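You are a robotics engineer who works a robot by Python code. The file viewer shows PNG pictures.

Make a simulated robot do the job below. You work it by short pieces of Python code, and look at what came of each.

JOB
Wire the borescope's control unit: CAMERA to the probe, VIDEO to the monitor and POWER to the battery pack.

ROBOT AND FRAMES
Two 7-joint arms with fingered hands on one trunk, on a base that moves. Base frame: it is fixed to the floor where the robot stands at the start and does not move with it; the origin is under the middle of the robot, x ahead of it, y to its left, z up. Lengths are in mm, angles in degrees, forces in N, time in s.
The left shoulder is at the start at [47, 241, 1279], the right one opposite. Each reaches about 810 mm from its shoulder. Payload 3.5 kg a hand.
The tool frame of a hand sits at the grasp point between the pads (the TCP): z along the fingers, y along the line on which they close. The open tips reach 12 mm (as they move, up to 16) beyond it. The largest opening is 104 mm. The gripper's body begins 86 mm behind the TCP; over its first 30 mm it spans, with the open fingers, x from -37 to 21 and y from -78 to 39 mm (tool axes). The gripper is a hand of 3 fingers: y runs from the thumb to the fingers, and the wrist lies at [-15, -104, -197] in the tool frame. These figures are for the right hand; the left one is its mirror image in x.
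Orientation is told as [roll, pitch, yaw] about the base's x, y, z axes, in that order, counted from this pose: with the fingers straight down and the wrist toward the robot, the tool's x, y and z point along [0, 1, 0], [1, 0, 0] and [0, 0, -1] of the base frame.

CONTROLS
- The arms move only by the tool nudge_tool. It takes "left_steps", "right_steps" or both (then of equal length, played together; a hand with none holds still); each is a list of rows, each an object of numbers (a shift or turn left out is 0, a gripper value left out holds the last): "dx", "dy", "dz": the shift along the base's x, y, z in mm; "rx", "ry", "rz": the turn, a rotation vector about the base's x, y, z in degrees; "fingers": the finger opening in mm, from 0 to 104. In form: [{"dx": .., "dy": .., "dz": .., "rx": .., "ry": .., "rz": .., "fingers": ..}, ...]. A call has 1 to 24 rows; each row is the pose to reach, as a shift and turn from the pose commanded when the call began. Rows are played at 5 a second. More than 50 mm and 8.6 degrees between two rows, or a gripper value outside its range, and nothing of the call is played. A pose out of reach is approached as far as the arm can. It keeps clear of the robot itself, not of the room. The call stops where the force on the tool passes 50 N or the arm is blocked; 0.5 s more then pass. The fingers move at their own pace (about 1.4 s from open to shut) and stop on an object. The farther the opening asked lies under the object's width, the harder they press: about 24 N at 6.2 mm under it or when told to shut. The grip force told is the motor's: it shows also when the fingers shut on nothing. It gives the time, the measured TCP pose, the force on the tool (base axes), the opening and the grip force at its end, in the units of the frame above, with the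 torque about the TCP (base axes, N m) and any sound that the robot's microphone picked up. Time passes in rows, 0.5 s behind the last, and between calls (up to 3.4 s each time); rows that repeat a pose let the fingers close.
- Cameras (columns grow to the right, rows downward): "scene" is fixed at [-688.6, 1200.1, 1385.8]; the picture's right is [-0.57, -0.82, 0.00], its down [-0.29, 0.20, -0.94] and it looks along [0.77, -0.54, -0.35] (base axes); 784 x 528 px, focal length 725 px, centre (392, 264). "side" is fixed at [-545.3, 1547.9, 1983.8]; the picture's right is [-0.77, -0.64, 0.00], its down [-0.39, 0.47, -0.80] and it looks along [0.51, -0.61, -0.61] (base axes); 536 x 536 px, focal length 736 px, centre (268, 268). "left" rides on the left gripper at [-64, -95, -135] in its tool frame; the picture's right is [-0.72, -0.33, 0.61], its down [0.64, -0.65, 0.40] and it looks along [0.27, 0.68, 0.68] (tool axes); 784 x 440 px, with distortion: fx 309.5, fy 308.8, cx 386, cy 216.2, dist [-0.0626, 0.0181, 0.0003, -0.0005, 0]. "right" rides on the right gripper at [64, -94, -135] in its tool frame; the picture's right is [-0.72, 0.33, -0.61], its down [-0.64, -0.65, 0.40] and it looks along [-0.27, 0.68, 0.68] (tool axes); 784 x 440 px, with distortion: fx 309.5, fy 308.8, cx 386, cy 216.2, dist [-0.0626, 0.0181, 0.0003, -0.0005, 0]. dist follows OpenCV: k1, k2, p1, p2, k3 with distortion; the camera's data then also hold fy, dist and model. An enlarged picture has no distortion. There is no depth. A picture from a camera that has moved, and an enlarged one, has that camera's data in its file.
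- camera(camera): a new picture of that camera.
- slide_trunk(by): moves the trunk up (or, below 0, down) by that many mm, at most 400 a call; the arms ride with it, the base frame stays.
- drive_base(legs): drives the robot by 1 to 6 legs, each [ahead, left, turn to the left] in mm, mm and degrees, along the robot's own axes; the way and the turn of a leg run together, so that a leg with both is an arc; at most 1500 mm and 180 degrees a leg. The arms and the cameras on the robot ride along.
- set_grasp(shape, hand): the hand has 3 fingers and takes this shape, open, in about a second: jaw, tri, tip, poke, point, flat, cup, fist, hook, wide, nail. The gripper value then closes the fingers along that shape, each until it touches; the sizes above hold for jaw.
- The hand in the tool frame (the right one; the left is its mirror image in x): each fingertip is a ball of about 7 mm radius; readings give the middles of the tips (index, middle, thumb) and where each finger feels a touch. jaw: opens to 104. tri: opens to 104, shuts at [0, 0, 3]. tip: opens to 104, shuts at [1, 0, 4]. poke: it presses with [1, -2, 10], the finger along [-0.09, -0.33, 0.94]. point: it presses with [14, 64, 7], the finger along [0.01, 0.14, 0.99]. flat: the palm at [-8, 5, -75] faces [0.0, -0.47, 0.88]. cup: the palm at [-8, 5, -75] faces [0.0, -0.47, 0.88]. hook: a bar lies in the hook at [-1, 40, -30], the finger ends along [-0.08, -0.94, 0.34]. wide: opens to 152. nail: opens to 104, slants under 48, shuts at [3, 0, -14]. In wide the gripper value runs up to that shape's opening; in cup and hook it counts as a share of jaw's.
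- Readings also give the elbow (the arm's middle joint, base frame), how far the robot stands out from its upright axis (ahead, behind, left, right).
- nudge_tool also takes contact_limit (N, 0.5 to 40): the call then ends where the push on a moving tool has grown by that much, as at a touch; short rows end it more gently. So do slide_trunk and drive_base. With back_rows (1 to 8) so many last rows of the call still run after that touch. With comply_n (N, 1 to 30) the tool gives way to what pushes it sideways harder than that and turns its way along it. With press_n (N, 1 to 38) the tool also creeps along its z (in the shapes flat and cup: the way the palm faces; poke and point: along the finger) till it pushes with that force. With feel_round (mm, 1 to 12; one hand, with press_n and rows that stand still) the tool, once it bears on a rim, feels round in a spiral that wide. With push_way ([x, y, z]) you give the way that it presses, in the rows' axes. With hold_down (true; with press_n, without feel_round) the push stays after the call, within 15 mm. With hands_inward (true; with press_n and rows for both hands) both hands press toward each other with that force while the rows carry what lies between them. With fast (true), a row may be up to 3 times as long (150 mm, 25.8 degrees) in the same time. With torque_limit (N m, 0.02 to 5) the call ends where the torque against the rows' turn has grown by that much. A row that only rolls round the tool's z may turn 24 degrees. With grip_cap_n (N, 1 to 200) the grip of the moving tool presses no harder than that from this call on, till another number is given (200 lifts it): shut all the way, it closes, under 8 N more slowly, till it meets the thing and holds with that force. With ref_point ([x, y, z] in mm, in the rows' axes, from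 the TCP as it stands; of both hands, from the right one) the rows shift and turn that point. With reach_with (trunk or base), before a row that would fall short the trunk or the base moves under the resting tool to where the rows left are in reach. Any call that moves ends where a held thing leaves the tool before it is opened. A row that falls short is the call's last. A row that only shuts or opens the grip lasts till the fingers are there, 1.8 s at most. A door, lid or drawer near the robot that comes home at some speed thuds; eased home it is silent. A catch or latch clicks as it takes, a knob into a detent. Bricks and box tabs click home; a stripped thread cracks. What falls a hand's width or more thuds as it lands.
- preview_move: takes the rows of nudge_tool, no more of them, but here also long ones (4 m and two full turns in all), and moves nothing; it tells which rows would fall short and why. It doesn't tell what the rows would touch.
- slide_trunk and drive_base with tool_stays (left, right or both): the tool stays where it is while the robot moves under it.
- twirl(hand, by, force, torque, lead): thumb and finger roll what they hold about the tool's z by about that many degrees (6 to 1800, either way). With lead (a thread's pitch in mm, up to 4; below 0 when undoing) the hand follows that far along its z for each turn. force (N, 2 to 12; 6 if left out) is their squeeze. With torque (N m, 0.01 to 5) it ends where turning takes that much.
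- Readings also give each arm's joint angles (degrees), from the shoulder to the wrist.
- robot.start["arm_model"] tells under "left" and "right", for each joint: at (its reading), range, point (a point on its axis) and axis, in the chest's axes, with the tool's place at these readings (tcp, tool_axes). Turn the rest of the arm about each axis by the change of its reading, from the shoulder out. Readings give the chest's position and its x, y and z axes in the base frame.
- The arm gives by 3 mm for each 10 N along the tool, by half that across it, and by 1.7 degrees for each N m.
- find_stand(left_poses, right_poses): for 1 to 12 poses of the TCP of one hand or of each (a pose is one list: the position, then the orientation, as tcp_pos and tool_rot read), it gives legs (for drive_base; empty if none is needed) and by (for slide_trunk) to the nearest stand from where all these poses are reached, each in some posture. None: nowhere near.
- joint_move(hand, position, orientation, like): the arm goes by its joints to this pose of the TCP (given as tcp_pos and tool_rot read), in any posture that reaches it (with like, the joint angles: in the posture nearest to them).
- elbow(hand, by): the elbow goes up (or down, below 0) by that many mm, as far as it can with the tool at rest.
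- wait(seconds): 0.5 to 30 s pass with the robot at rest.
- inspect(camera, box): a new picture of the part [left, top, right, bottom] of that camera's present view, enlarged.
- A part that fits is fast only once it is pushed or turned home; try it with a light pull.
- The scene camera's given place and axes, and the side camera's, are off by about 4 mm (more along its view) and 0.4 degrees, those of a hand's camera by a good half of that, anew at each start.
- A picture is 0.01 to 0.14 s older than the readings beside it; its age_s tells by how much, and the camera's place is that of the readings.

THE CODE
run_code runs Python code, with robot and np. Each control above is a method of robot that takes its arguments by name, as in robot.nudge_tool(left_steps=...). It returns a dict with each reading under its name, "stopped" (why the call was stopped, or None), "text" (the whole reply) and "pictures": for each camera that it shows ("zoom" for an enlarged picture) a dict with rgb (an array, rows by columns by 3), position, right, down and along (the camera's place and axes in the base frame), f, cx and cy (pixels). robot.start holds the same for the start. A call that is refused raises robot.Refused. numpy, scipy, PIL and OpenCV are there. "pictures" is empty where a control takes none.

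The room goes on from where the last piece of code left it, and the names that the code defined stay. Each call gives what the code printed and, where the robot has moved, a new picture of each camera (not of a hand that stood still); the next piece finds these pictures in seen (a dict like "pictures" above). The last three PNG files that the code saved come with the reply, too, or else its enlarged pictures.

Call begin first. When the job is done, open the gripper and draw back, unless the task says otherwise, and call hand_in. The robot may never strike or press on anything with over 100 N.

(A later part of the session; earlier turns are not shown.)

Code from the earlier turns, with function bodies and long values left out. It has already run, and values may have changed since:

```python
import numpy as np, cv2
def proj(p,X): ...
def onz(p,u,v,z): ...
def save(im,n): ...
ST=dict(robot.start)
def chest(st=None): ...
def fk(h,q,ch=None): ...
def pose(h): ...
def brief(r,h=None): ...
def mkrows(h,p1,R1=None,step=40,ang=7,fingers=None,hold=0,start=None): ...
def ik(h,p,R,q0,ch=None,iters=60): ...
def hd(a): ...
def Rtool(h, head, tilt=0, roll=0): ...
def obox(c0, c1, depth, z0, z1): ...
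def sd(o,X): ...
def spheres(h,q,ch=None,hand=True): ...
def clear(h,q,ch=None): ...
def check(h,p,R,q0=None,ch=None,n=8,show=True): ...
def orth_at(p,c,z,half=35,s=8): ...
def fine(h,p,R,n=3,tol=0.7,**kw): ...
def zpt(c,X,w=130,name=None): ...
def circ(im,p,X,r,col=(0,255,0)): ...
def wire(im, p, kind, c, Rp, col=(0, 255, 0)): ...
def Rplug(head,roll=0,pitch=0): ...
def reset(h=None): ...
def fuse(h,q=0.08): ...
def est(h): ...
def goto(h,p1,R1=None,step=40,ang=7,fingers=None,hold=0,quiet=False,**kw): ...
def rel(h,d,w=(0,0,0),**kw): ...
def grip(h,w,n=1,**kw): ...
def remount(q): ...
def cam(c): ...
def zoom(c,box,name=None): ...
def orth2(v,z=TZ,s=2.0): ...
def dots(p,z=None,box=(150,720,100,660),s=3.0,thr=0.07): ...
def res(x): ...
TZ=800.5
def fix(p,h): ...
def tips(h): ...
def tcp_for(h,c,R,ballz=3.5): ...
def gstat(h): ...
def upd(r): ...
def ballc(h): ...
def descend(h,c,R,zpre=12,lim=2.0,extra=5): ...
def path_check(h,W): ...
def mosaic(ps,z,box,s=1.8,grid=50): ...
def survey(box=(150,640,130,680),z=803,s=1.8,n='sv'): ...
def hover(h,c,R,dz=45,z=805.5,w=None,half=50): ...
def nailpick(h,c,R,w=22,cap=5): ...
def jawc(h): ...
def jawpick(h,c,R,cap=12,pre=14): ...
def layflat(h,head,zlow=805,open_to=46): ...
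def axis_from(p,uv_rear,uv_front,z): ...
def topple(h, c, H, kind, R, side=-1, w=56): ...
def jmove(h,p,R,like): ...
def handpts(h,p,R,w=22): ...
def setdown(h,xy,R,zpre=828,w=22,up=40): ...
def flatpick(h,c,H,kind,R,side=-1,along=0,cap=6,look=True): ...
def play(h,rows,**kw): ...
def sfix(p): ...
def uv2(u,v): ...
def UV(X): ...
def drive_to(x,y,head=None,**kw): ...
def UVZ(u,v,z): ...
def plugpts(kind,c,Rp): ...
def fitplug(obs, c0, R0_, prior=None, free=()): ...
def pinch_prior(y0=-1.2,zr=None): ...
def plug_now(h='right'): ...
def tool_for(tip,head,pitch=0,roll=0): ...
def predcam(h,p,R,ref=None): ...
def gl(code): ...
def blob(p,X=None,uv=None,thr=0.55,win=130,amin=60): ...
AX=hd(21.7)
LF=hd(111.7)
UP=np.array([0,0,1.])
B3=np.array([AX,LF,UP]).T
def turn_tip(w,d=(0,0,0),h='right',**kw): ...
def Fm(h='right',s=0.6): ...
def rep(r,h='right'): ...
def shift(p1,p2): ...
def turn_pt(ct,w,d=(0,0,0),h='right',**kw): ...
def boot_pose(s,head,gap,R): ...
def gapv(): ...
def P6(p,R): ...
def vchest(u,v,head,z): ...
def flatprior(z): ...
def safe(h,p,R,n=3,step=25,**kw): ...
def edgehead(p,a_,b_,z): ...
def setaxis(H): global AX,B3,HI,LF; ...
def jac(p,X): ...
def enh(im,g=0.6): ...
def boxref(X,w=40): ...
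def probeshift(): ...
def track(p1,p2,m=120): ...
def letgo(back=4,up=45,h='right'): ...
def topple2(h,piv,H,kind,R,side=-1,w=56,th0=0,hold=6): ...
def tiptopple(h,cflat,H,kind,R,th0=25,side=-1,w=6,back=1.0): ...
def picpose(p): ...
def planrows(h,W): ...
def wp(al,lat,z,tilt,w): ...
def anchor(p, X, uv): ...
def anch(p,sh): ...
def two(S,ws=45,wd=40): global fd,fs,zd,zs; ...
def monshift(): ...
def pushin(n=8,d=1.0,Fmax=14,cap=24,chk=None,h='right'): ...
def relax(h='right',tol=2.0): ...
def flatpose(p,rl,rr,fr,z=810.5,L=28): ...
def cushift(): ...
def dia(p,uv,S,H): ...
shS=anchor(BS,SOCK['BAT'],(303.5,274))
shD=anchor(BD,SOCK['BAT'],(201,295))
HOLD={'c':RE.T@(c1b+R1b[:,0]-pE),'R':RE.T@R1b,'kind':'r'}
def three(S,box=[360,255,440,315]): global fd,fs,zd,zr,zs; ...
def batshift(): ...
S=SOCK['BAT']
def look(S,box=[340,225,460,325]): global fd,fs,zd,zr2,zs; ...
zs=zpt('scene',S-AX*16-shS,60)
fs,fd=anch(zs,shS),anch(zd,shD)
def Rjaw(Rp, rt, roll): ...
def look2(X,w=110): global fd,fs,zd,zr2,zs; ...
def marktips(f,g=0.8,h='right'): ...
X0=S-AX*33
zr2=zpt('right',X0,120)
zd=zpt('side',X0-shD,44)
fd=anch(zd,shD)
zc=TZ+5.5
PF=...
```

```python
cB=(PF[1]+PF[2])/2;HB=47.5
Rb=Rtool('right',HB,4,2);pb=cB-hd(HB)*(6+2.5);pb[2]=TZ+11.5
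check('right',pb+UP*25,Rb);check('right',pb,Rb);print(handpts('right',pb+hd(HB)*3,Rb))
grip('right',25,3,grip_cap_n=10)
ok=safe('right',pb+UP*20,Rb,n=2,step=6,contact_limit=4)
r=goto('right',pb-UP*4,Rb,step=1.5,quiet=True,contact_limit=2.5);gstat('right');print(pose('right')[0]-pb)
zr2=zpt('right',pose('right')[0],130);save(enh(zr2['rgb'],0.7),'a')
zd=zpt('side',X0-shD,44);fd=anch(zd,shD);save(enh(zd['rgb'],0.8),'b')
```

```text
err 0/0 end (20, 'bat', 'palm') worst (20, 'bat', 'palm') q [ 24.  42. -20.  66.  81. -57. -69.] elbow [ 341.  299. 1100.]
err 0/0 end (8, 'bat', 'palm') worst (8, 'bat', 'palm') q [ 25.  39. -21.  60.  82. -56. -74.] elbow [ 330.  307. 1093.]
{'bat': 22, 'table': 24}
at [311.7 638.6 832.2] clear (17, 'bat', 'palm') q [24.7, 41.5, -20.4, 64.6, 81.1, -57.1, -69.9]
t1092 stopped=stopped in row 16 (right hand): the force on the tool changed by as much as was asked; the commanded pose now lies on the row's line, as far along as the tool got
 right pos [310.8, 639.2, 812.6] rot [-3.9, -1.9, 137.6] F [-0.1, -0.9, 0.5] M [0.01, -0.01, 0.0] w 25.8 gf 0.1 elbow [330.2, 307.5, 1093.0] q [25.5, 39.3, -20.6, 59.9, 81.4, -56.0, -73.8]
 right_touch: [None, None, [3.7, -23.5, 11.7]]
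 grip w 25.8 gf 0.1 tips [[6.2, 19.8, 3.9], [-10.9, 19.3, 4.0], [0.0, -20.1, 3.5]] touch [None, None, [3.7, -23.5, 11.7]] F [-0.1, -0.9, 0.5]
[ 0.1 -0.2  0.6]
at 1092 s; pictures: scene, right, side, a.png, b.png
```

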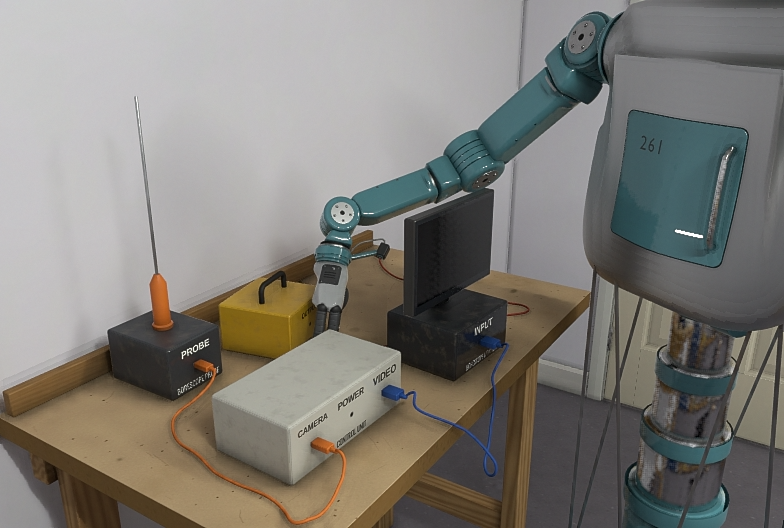

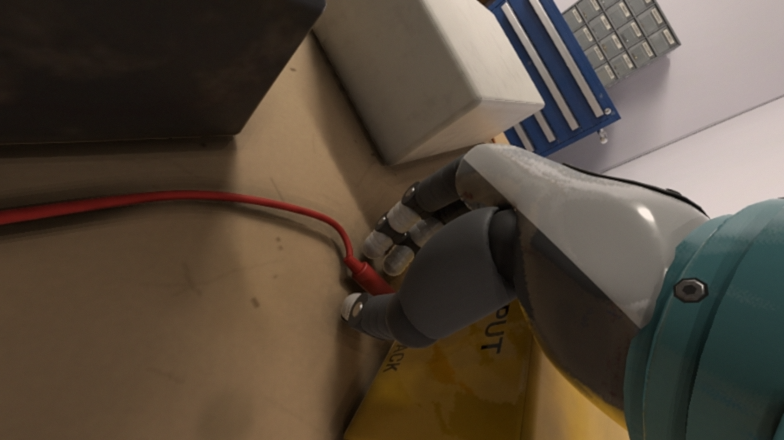

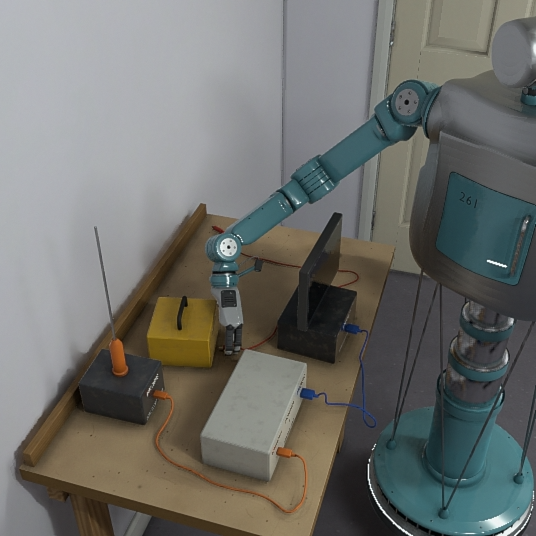

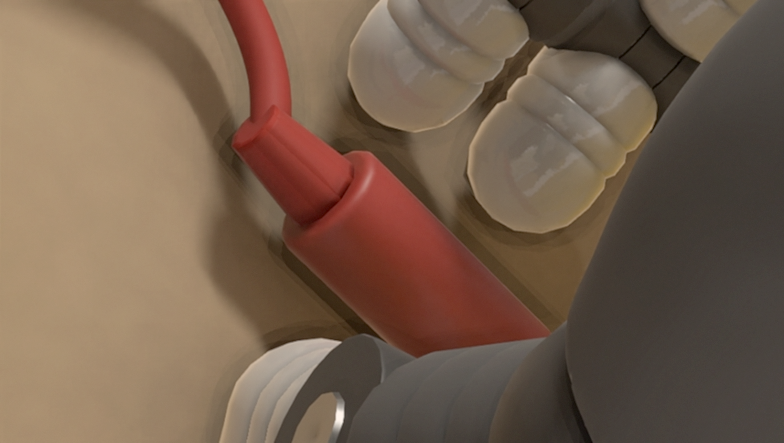

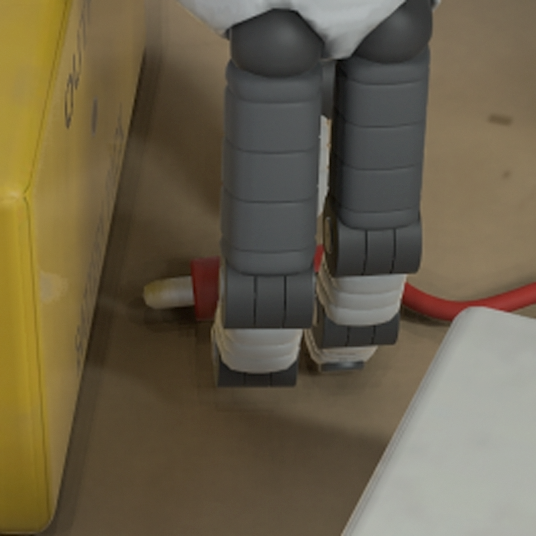

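```python
Rb=Rtool('right',HB,3,0.5)
p,_=est('right');goto('right',p+hd(HB)*1.5+UP*1.0,Rb,step=1,ang=1,quiet=True)
grip('right',17,3,grip_cap_n=8)
r=play('right',[{'fingers':17}]*4,press_n=2.5,push_way=[0,0,-1]);gstat('right');print(pose('right')[0]-pb)
r=play('right',[{'fingers':0}]*8,press_n=2.5,push_way=[0,0,-1],grip_cap_n=8);gstat('right');print(pose('right')[0]-pb)
zr2=zpt('right',pose('right')[0],130);save(enh(zr2['rgb'],0.7),'a')
zd=zpt('side',X0-shD,44);fd=anch(zd,shD);save(enh(zd['rgb'],0.8),'b')
```

```text
grip w 16.9 gf 0.1 tips [[6.4, 15.6, 4.2], [-10.9, 14.7, 4.1], [0.0, -15.5, 2.6]] touch [None, None, [3.7, -20.2, 11.6]] F [-0.3, -0.3, 3.7]
[ 0.8  1.3 -0.6]
 grip w 4.6 gf 8.1 tips [[5.3, 9.0, 3.1], [-10.8, 9.2, 4.7], [0.0, -12.2, 2.8]] touch [[6.1, 4.9, 6.2], [-11.3, 4.3, 6.0], [-0.1, -6.7, 4.8]] F [0.5, 0.2, 2.1]
[ 0.6  1.1 -0.4]
at 1098 s; pictures: scene, right, side, a.png, b.png
```

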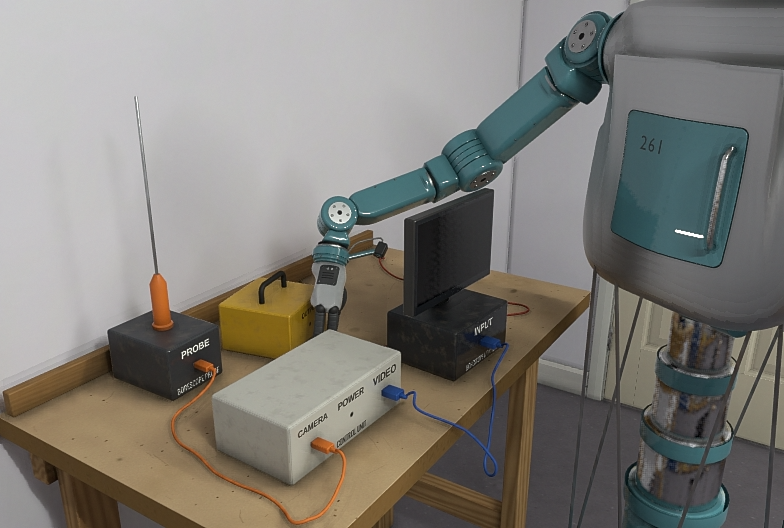

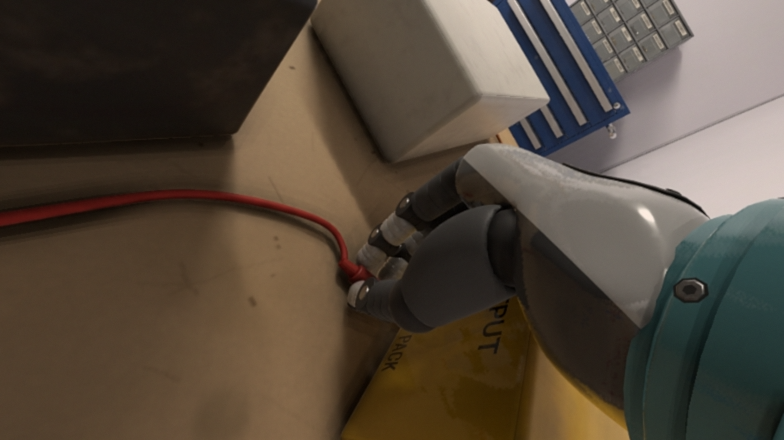

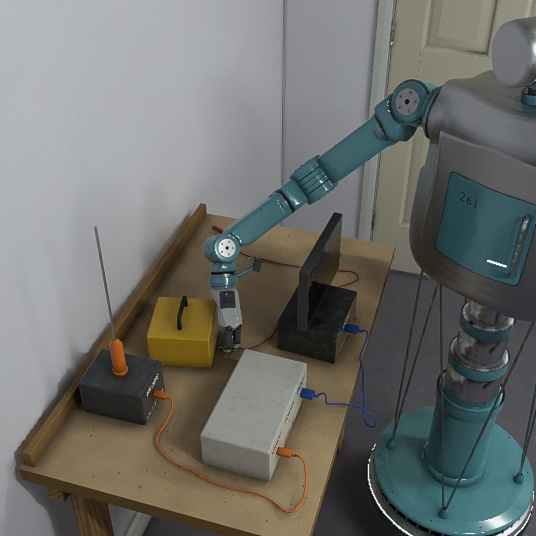

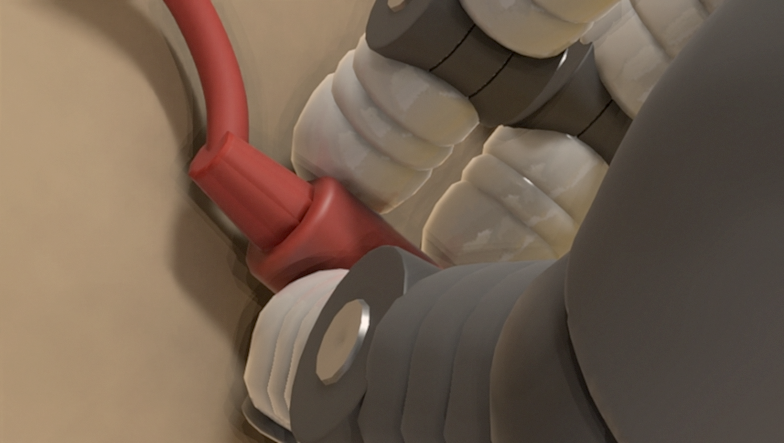

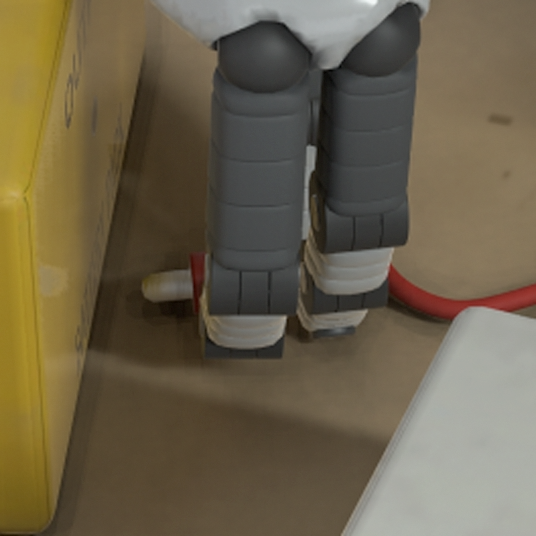

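```python
reset('right')
r=rel('right',UP*8,step=2,quiet=True,hold=2);gstat('right')
r=grip('right',0,5,grip_cap_n=12);gstat('right')
r=rel('right',UP*10-AX*3,step=3,quiet=True,hold=2);gstat('right')
zr2=zpt('right',pose('right')[0],130);save(enh(zr2['rgb'],0.7),'a')
zd=zpt('side',X0-shD+UP*15,44);fd=anch(zd,shD);save(enh(zd['rgb'],0.8),'b')
```

```text
grip w 4.5 gf 8.3 tips [[5.3, 9.0, 3.1], [-10.8, 9.2, 4.7], [0.0, -12.2, 2.8]] touch [[5.9, 3.4, 5.4], [-11.3, 3.7, 5.4], [0.6, -7.8, 4.3]] F [-0.3, 0.1, 1.0]
 grip w 4.9 gf 11.7 tips [[5.3, 9.0, 3.1], [-9.8, 8.2, 4.3], [0.0, -12.2, 2.8]] touch [[6.2, 4.2, 5.8], [-10.1, 3.9, 4.0], [0.9, -7.1, 4.7]] F [-0.9, 0.1, -0.8]
 grip w 4.9 gf 12.0 tips [[5.3, 9.0, 3.1], [-9.8, 8.2, 4.3], [0.1, -10.8, 2.7]] touch [[5.8, 3.4, 6.7], [-9.7, 3.9, 5.3], [0.1, -6.4, 5.0]] F [0.2, 0.4, 0.7]
at 1102 s; pictures: scene, right, side, a.png, b.png
```

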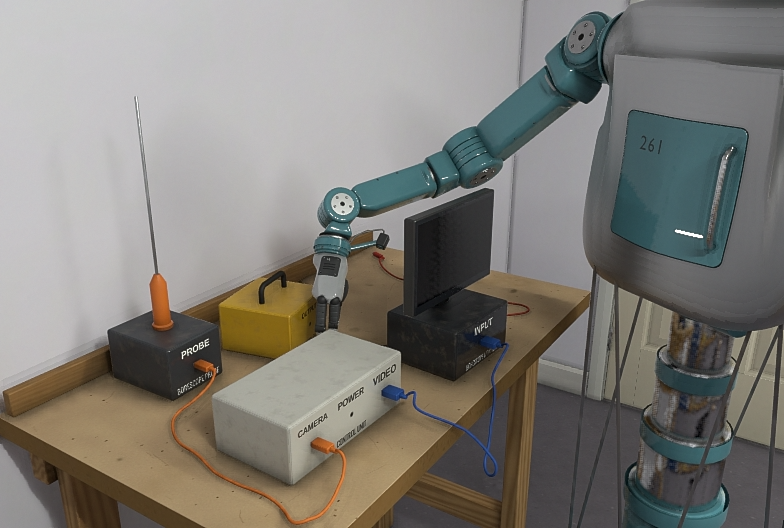

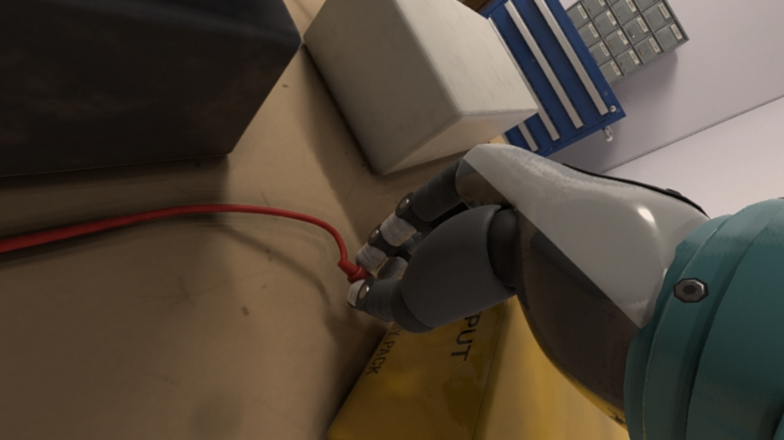

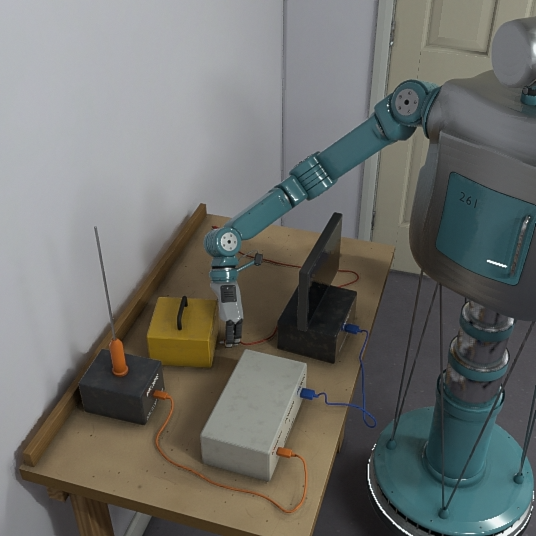

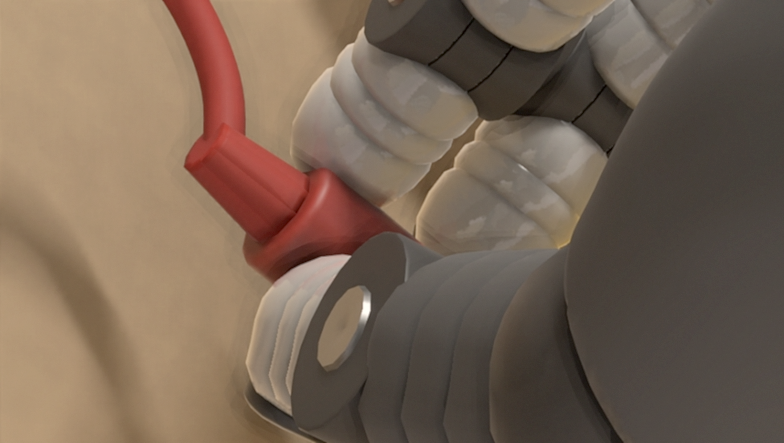

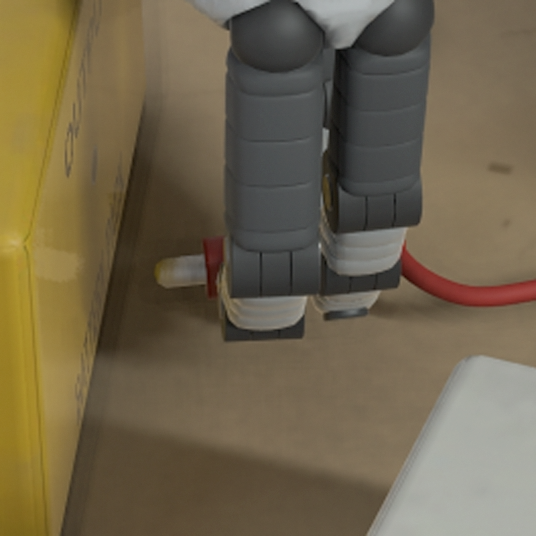

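```python
r=grip('right',0,5,grip_cap_n=16);gstat('right')
r=grip('right',0,5,grip_cap_n=20);gstat('right')
HOLD.update(c=np.array([-7.0,-1.6,6.0]),R=Rtool('right',0,3,0).T@Rplug(-1,0,0),kind='r')
def tool_tip(tip,head,pitch=0,roll=0):
    Rp=Rplug(head,roll,pitch);R=Rp@HOLD['R'].T;c=np.array(tip,float)-Rp[:,0]*23
    return c-R@HOLD['c'],R
if ST['right_width']>2:
    p1,R1=tool_tip(S-AX*12,HI);check('right',p1,R1);print(p1,pose('right')[0])
    ok=safe('right',p1,R1,n=3,step=4,ang=2.5,contact_limit=4);gstat('right')
    look2(pose('right')[0],130)
```

```text
grip w 4.6 gf 16.6 tips [[7.0, 8.2, 4.0], [-10.9, 8.7, 4.3], [0.1, -10.8, 2.7]] touch [[7.0, 3.9, 5.0], [-11.4, 4.1, 4.2], [0.4, -6.8, 4.8]] F [-0.1, 0.8, 0.0]
 grip w 0.0 gf 17.4 tips [[5.8, 3.5, 3.9], [-11.1, 3.8, 3.8], [-1.2, -5.3, 2.2]] touch None F [-0.8, 0.6, -1.4]
at 1104 s; pictures: scene, right, side
```

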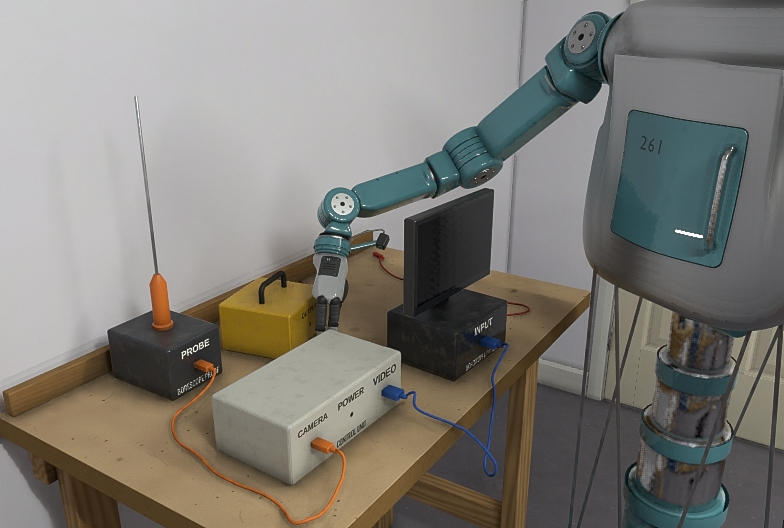

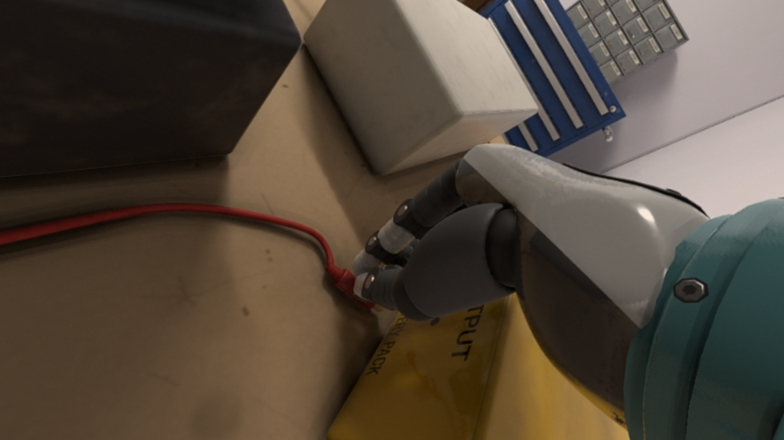

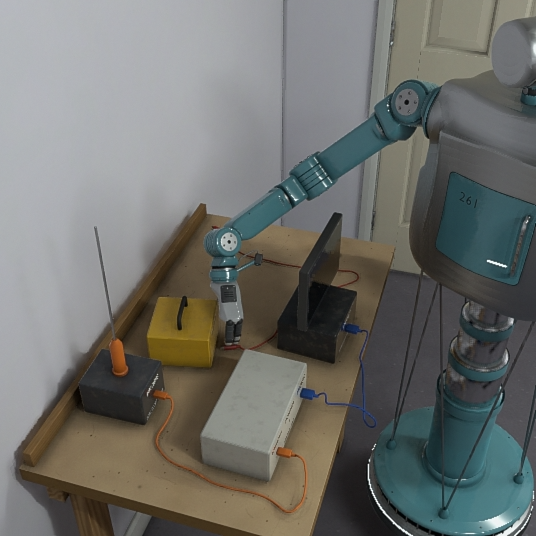

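```python
reset('right')
r=rel('right',UP*22-AX*14,step=6,quiet=True,hold=1)
grip('right',25,4,grip_cap_n=8)
zr2=zpt('right',X0,120);save(enh(zr2['rgb'],0.7),'a')
zd=zpt('side',X0-shD,44);fd=anch(zd,shD);save(enh(zd['rgb'],0.8),'b')
```

```text
at 1107 s; pictures: scene, right, side, a.png, b.png
```

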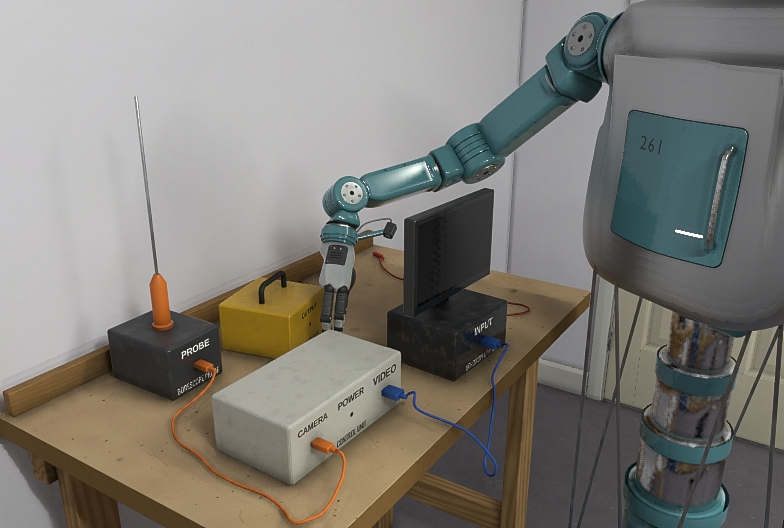

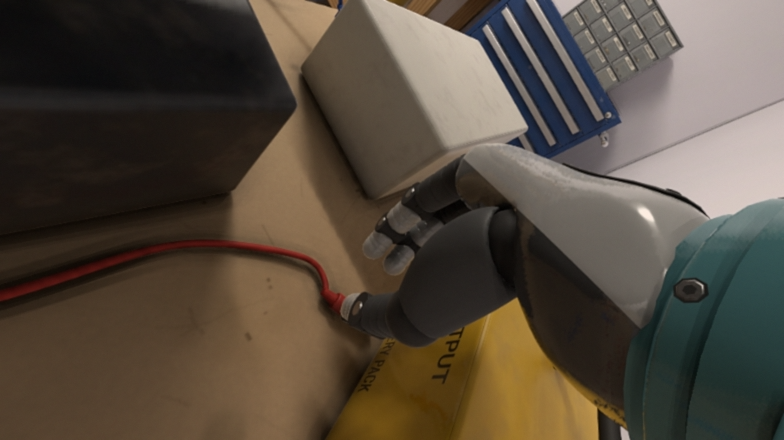

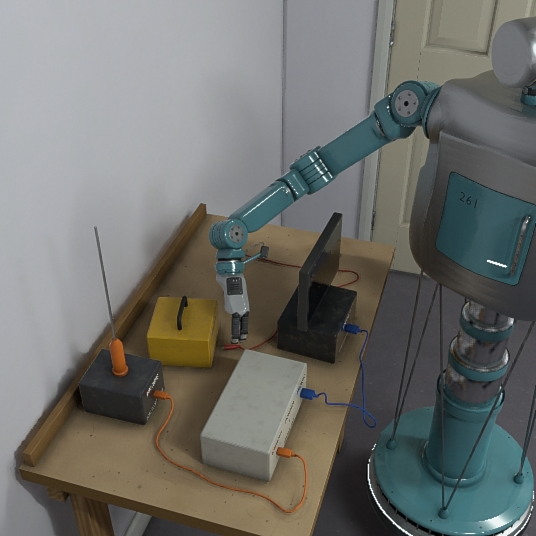

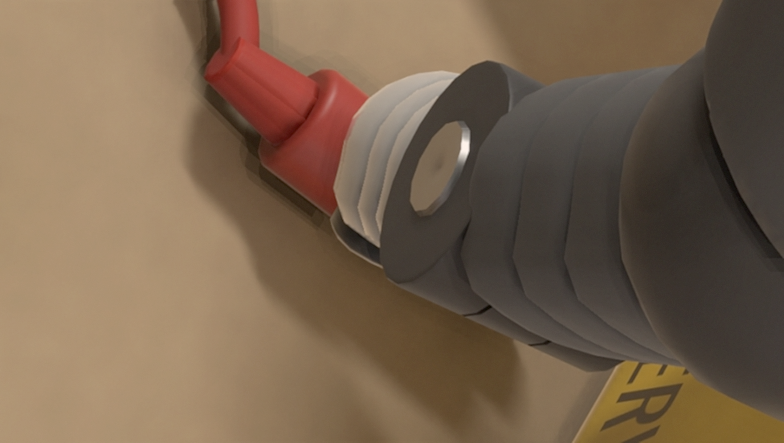

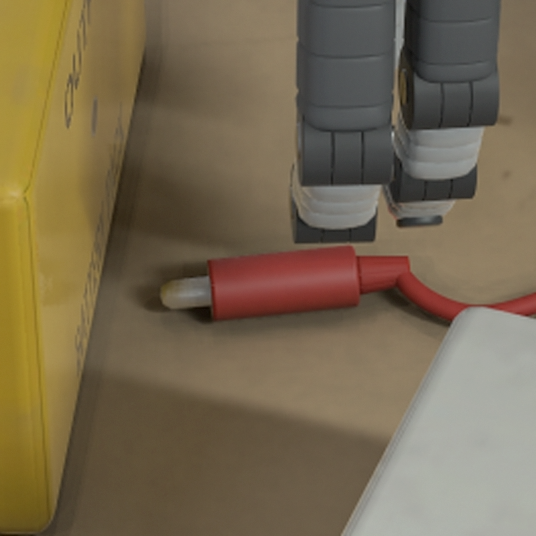

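```python
def oz(f,q,z):return onz(f,*q,z) if onz.__code__.co_argcount==4 else onz(f,q,z)
PF=np.array([oz(fd,q,zc) for q in [(161,295),(211,290),(358,275),(409,269)]]);print(((PF-S)@B3).round(1),np.degrees(np.arctan2(*(PF[0]-PF[-1])[[1,0]])))
cB=(PF[1]+PF[2])/2;HB=46.5
def jawdown(h,cB,HB,tilt=3,back=7):
    Rb=Rtool(h,HB,tilt,0.5);pb=cB-hd(HB)*back;pb[2]=TZ+11.5
    ok=safe(h,pb+UP*20,Rb,n=2,step=6,contact_limit=4)
    r=goto(h,pb+UP*1.5,Rb,step=1.5,quiet=True,contact_limit=2.5,hold=1);gstat(h);print(pose(h)[0]-pb);return pb
def jawshut(h,cap=8):
    grip(h,17,3,grip_cap_n=8)
    r=play(h,[{'fingers':17}]*6,press_n=2.5,push_way=[0,0,-1]);gstat(h);print(pose(h)[0])
    r=play(h,[{'fingers':0}]*8,press_n=2.5,push_way=[0,0,-1],grip_cap_n=cap);gstat(h);print(pose(h)[0]);reset(h)
pb=jawdown('right',cB,HB);jawshut('right',8)
zr2=zpt('right',pose('right')[0],130);save(enh(zr2['rgb'],0.7),'a')
zd=zpt('side',X0-shD,44);fd=anch(zd,shD);save(enh(zd['rgb'],0.8),'b')
```

```text
[[-12.2   7.8 -38.5]
 [-21.7   5.7 -38.5]
 [-49.4  -0.6 -38.5]
 [-59.1  -3.  -38.5]] 48.26015909129779
at [308.7 637.9 832.6] clear (18, 'bat', 'palm') q [25.3, 41.4, -21.2, 65.3, 78.6, -57.7, -66.2]
 grip w 24.0 gf 0.0 tips [[6.0, 20.0, 2.8], [-11.1, 19.6, 3.7], [0.2, -20.2, 3.1]] touch None F [-0.5, 0.4, 0.4]
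[0.1 0.3 1.3]
 grip w 17.2 gf 0.0 tips [[7.3, 15.0, 4.4], [-11.2, 16.6, 4.7], [0.6, -16.7, 3.0]] touch [[9.5, 16.4, 11.5], None, None] F [0.4, 0.5, 2.3]
[309.2 639.1 812.9]
 grip w 5.8 gf 7.9 tips [[5.7, 8.7, 3.3], [-10.6, 8.6, 3.8], [-0.4, -12.4, 2.9]] touch [[6.4, 4.9, 5.2], [-10.7, 4.3, 6.2], [0.0, -7.2, 5.5]] F [0.3, 0.9, 2.9]
[309.2 639.  813.1]
at 1117 s; pictures: scene, right, side, a.png, b.png
```

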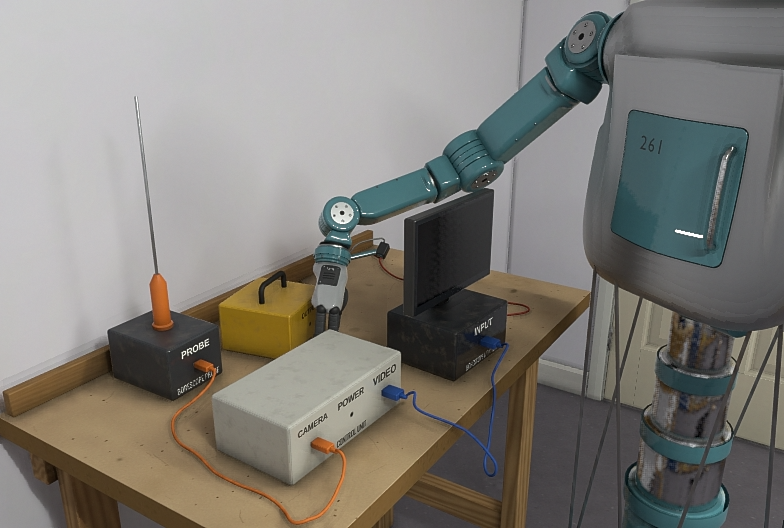

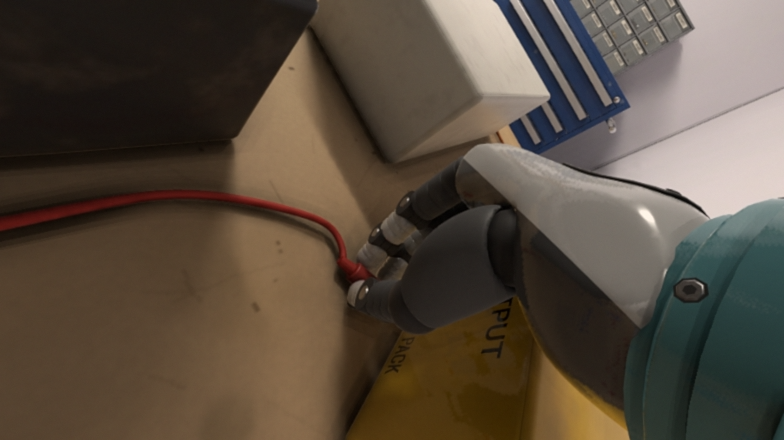

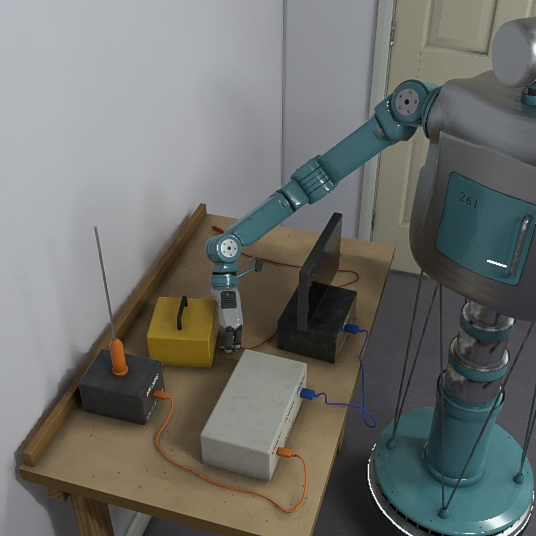

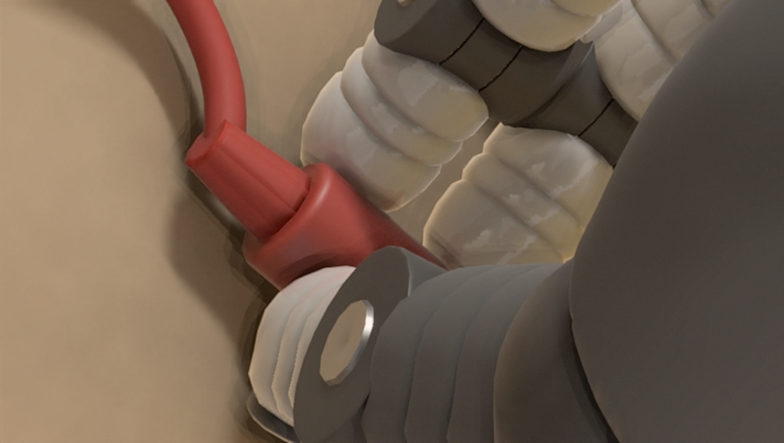

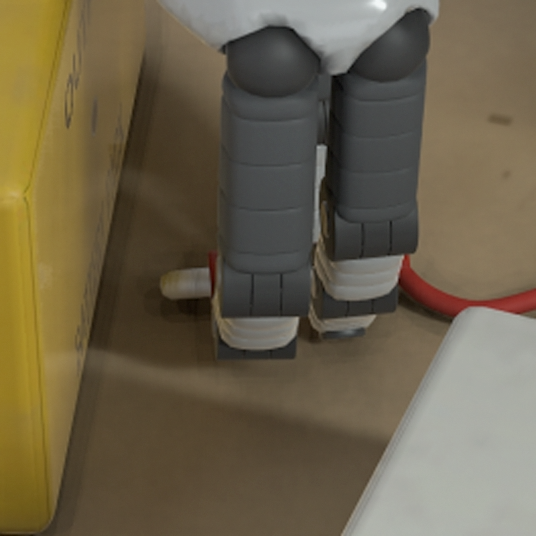

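```python
Pt=oz(fd,(160,285),zc);Pf=oz(fd,(210,282),zc);print((Pt-S)@B3,(Pf-S)@B3)
p,R=pose('right');Rp0=Rplug(46.0,0,0);c0=Pt-Rp0[:,0]*23.5
HOLD.update(c=R.T@(c0-p),R=R.T@Rp0);print(HOLD)
r=rel('right',UP*10,step=2,quiet=True,hold=1);gstat('right')
p1,R1=tool_tip(S-AX*9,HI);check('right',p1,R1);print(p1,pose('right')[0])
if ST['right_width']>2:
    ok=safe('right',p1,R1,n=3,step=4,ang=2.5,contact_limit=4);gstat('right')
def look3(S,ws=45,wd=36,d=10):
    global zr2,zs,zd,fs,fd
    zr2=zpt('right',pose('right')[0],130);zs=zpt('scene',S-AX*d-shS,ws);zd=zpt('side',S-AX*d-shD,wd);fs,fd=anch(zs,shS),anch(zd,shD)
    save(enh(zr2['rgb'],0.7),'a');save(np.hstack([enh(zs['rgb'],0.8),enh(zd['rgb'],0.8)[:528]]),'b');ims=[]
    for f in (fs,fd):
        im=enh(f['rgb'],0.8).copy()
        for o_ in (LF*0,):
            uv=proj(f,np.array([S,S-AX*50]));cv2.line(im,tuple(int(x*8) for x in uv[0]),tuple(int(x*8) for x in uv[1]),(0,255,0),1,cv2.LINE_AA,3)
        for k in (0,5,10,15,20):cv2.drawMarker(im,tuple(int(round(x)) for x in proj(f,S-AX*k)),(0,255,0),cv2.MARKER_CROSS,7,1)
        ims.append(im[:528]);print(proj(f,S).round(1),jac(f,S).tolist())
    save(np.hstack(ims),'c')
look3(S)
```

```text
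[-11.7   5.1 -38.5] [-21.2   3.5 -38.5]
{'c': array([-6.5, -2.2,  7.4]), 'R': array([[-1. , -0. , -0.1],
       [-0. ,  1. ,  0. ],
       [ 0.1,  0. , -1. ]]), 'kind': 'r'}
 grip w 5.7 gf 8.3 tips [[5.7, 8.7, 3.3], [-10.6, 8.6, 3.8], [-0.4, -12.4, 2.9]] touch [[6.9, 3.7, 5.7], [-10.4, 3.4, 6.0], [0.3, -7.2, 5.3]] F [-0.3, -0.4, -0.7]
err 0/0 end (28, 'bat', 'palm') worst (12, 'bat', 'palm') q [ 21.  44. -20.  75.  72. -53. -48.] elbow [ 348.  285. 1101.]
[311.3 641.3 851.6] [310.6 639.5 820.7]
at [311.3 639.7 849.8] clear (28, 'bat', 'palm') q [21.2, 44.0, -19.6, 74.8, 71.7, -53.4, -48.2]
 grip w 6.0 gf 7.9 tips [[5.7, 8.7, 3.3], [-10.6, 8.6, 3.8], [-0.4, -12.4, 2.9]] touch [[6.4, 5.0, 4.9], [-10.3, 3.5, 6.5], [-0.1, -6.8, 4.6]] F [-0.4, 0.2, -0.3]
[305.3 252.2] [[-8.1, -1.29], [-3.91, 3.61], [-0.35, -8.12]]
[204.7 261. ] [[-6.37, -0.32], [-0.85, 4.33], [-0.28, -4.76]]
at 1121 s; pictures: scene, right, side, a.png, b.png, c.png
```

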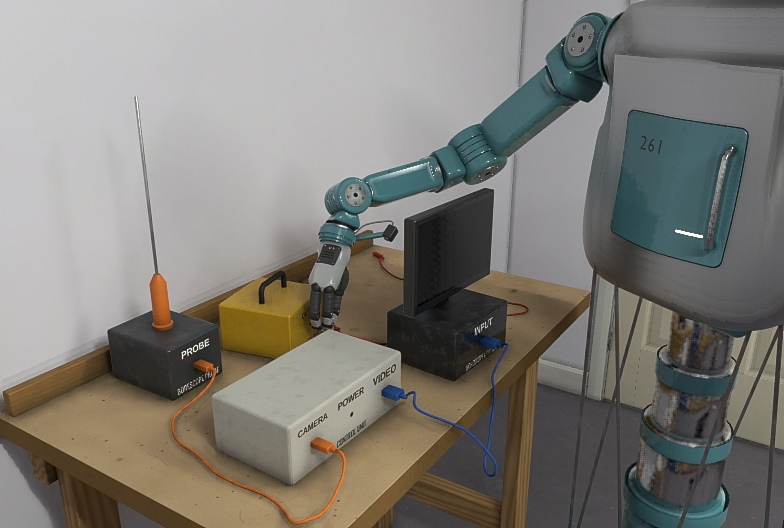

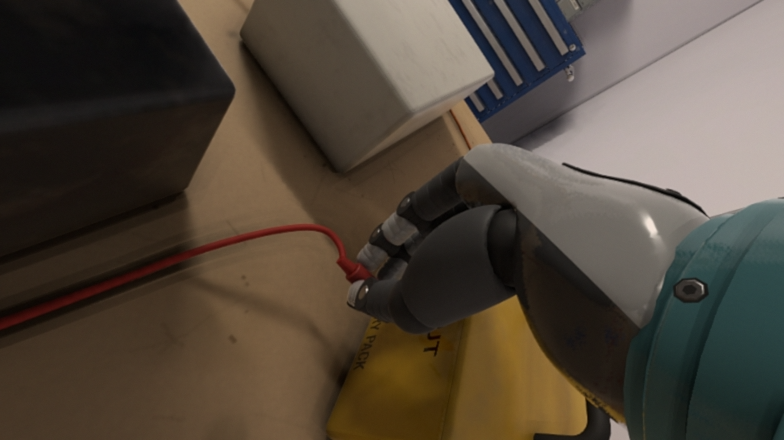

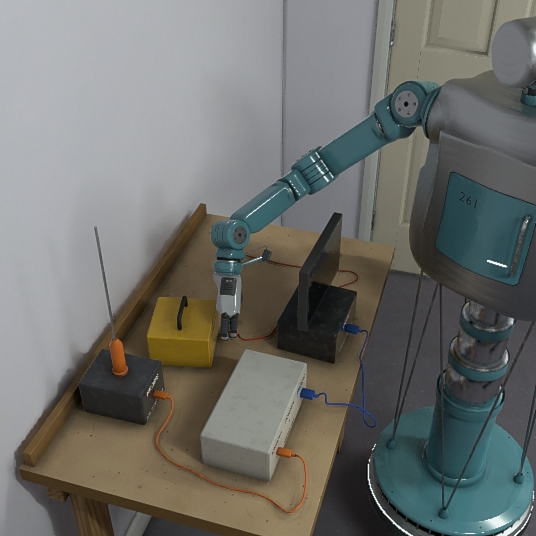

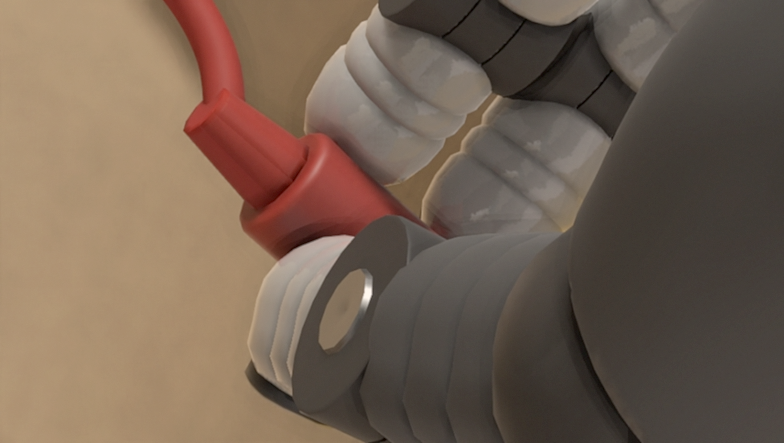

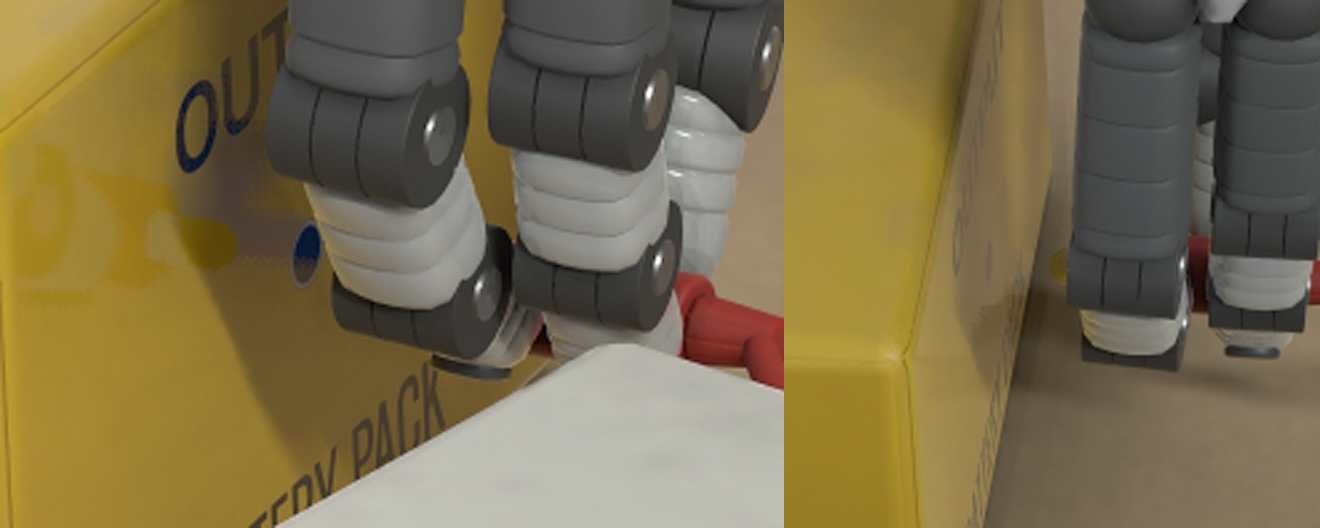

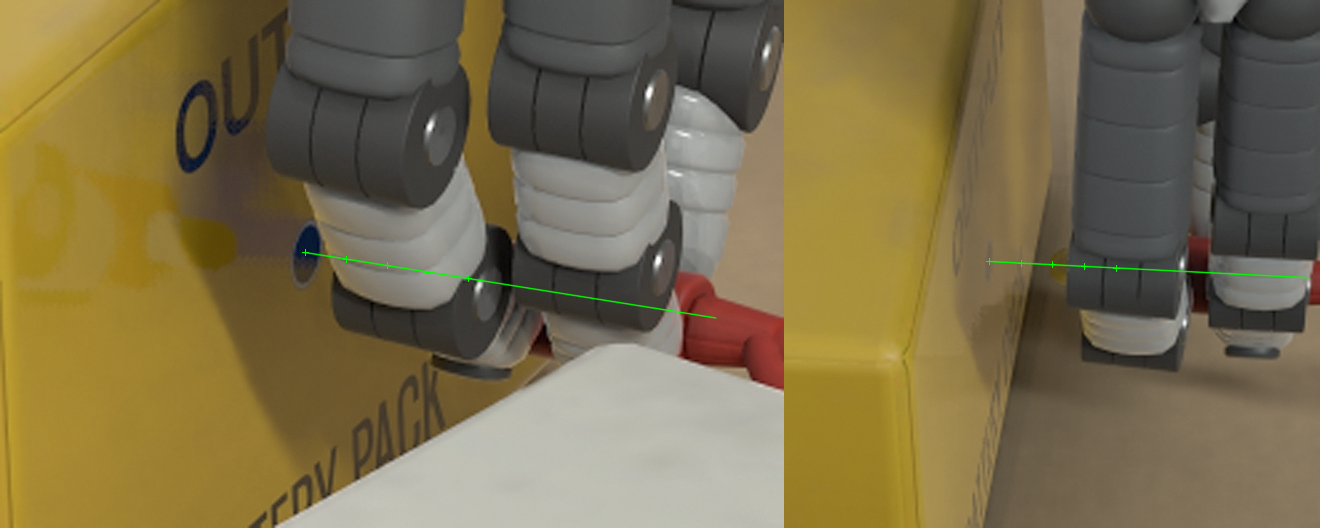

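```python
r=rel('right',AX*6.5,step=1.5,quiet=True,hold=2,contact_limit=2.5);rep(r);gstat('right')
def look4(S,gap):
    global zr2,zs,zd,fs,fd
    zs=zpt('scene',S-AX*24-shS,58);zd=zpt('side',S-AX*24-shD,40);fs,fd=anch(zs,shS),anch(zd,shD);ims=[];raw=[]
    for f in (fs,fd):
        im=enh(f['rgb'],0.7).copy();raw.append(im.copy()[:528]);wire(im,f,'r',S-AX*(23.5+gap),Rplug(HI,0,0));ims.append(im[:528])
    save(cv2.resize(np.hstack(raw)[130:400],None,fx=1.4,fy=1.4,interpolation=cv2.INTER_CUBIC),'a');save(cv2.resize(np.hstack(ims)[130:400],None,fx=1.4,fy=1.4,interpolation=cv2.INTER_CUBIC),'b')
    zr2=zpt('right',pose('right')[0],130);save(enh(zr2['rgb'],0.7),'c')
look4(S,3)
```

```text
[-7.5  0.9 17. ] F [-0.5  0.7  0. ] M [0. 0. 0.] gf 8.1 w 6.1 None
 grip w 6.1 gf 8.1 tips [[5.7, 8.7, 3.3], [-10.6, 8.6, 3.8], [1.5, -12.0, 3.2]] touch [[6.5, 4.6, 5.1], [-10.7, 4.3, 5.1], [0.4, -6.5, 4.1]] F [-0.8, 0.3, 0.0]
at 1123 s; pictures: scene, right, side, a.png, b.png, c.png
```

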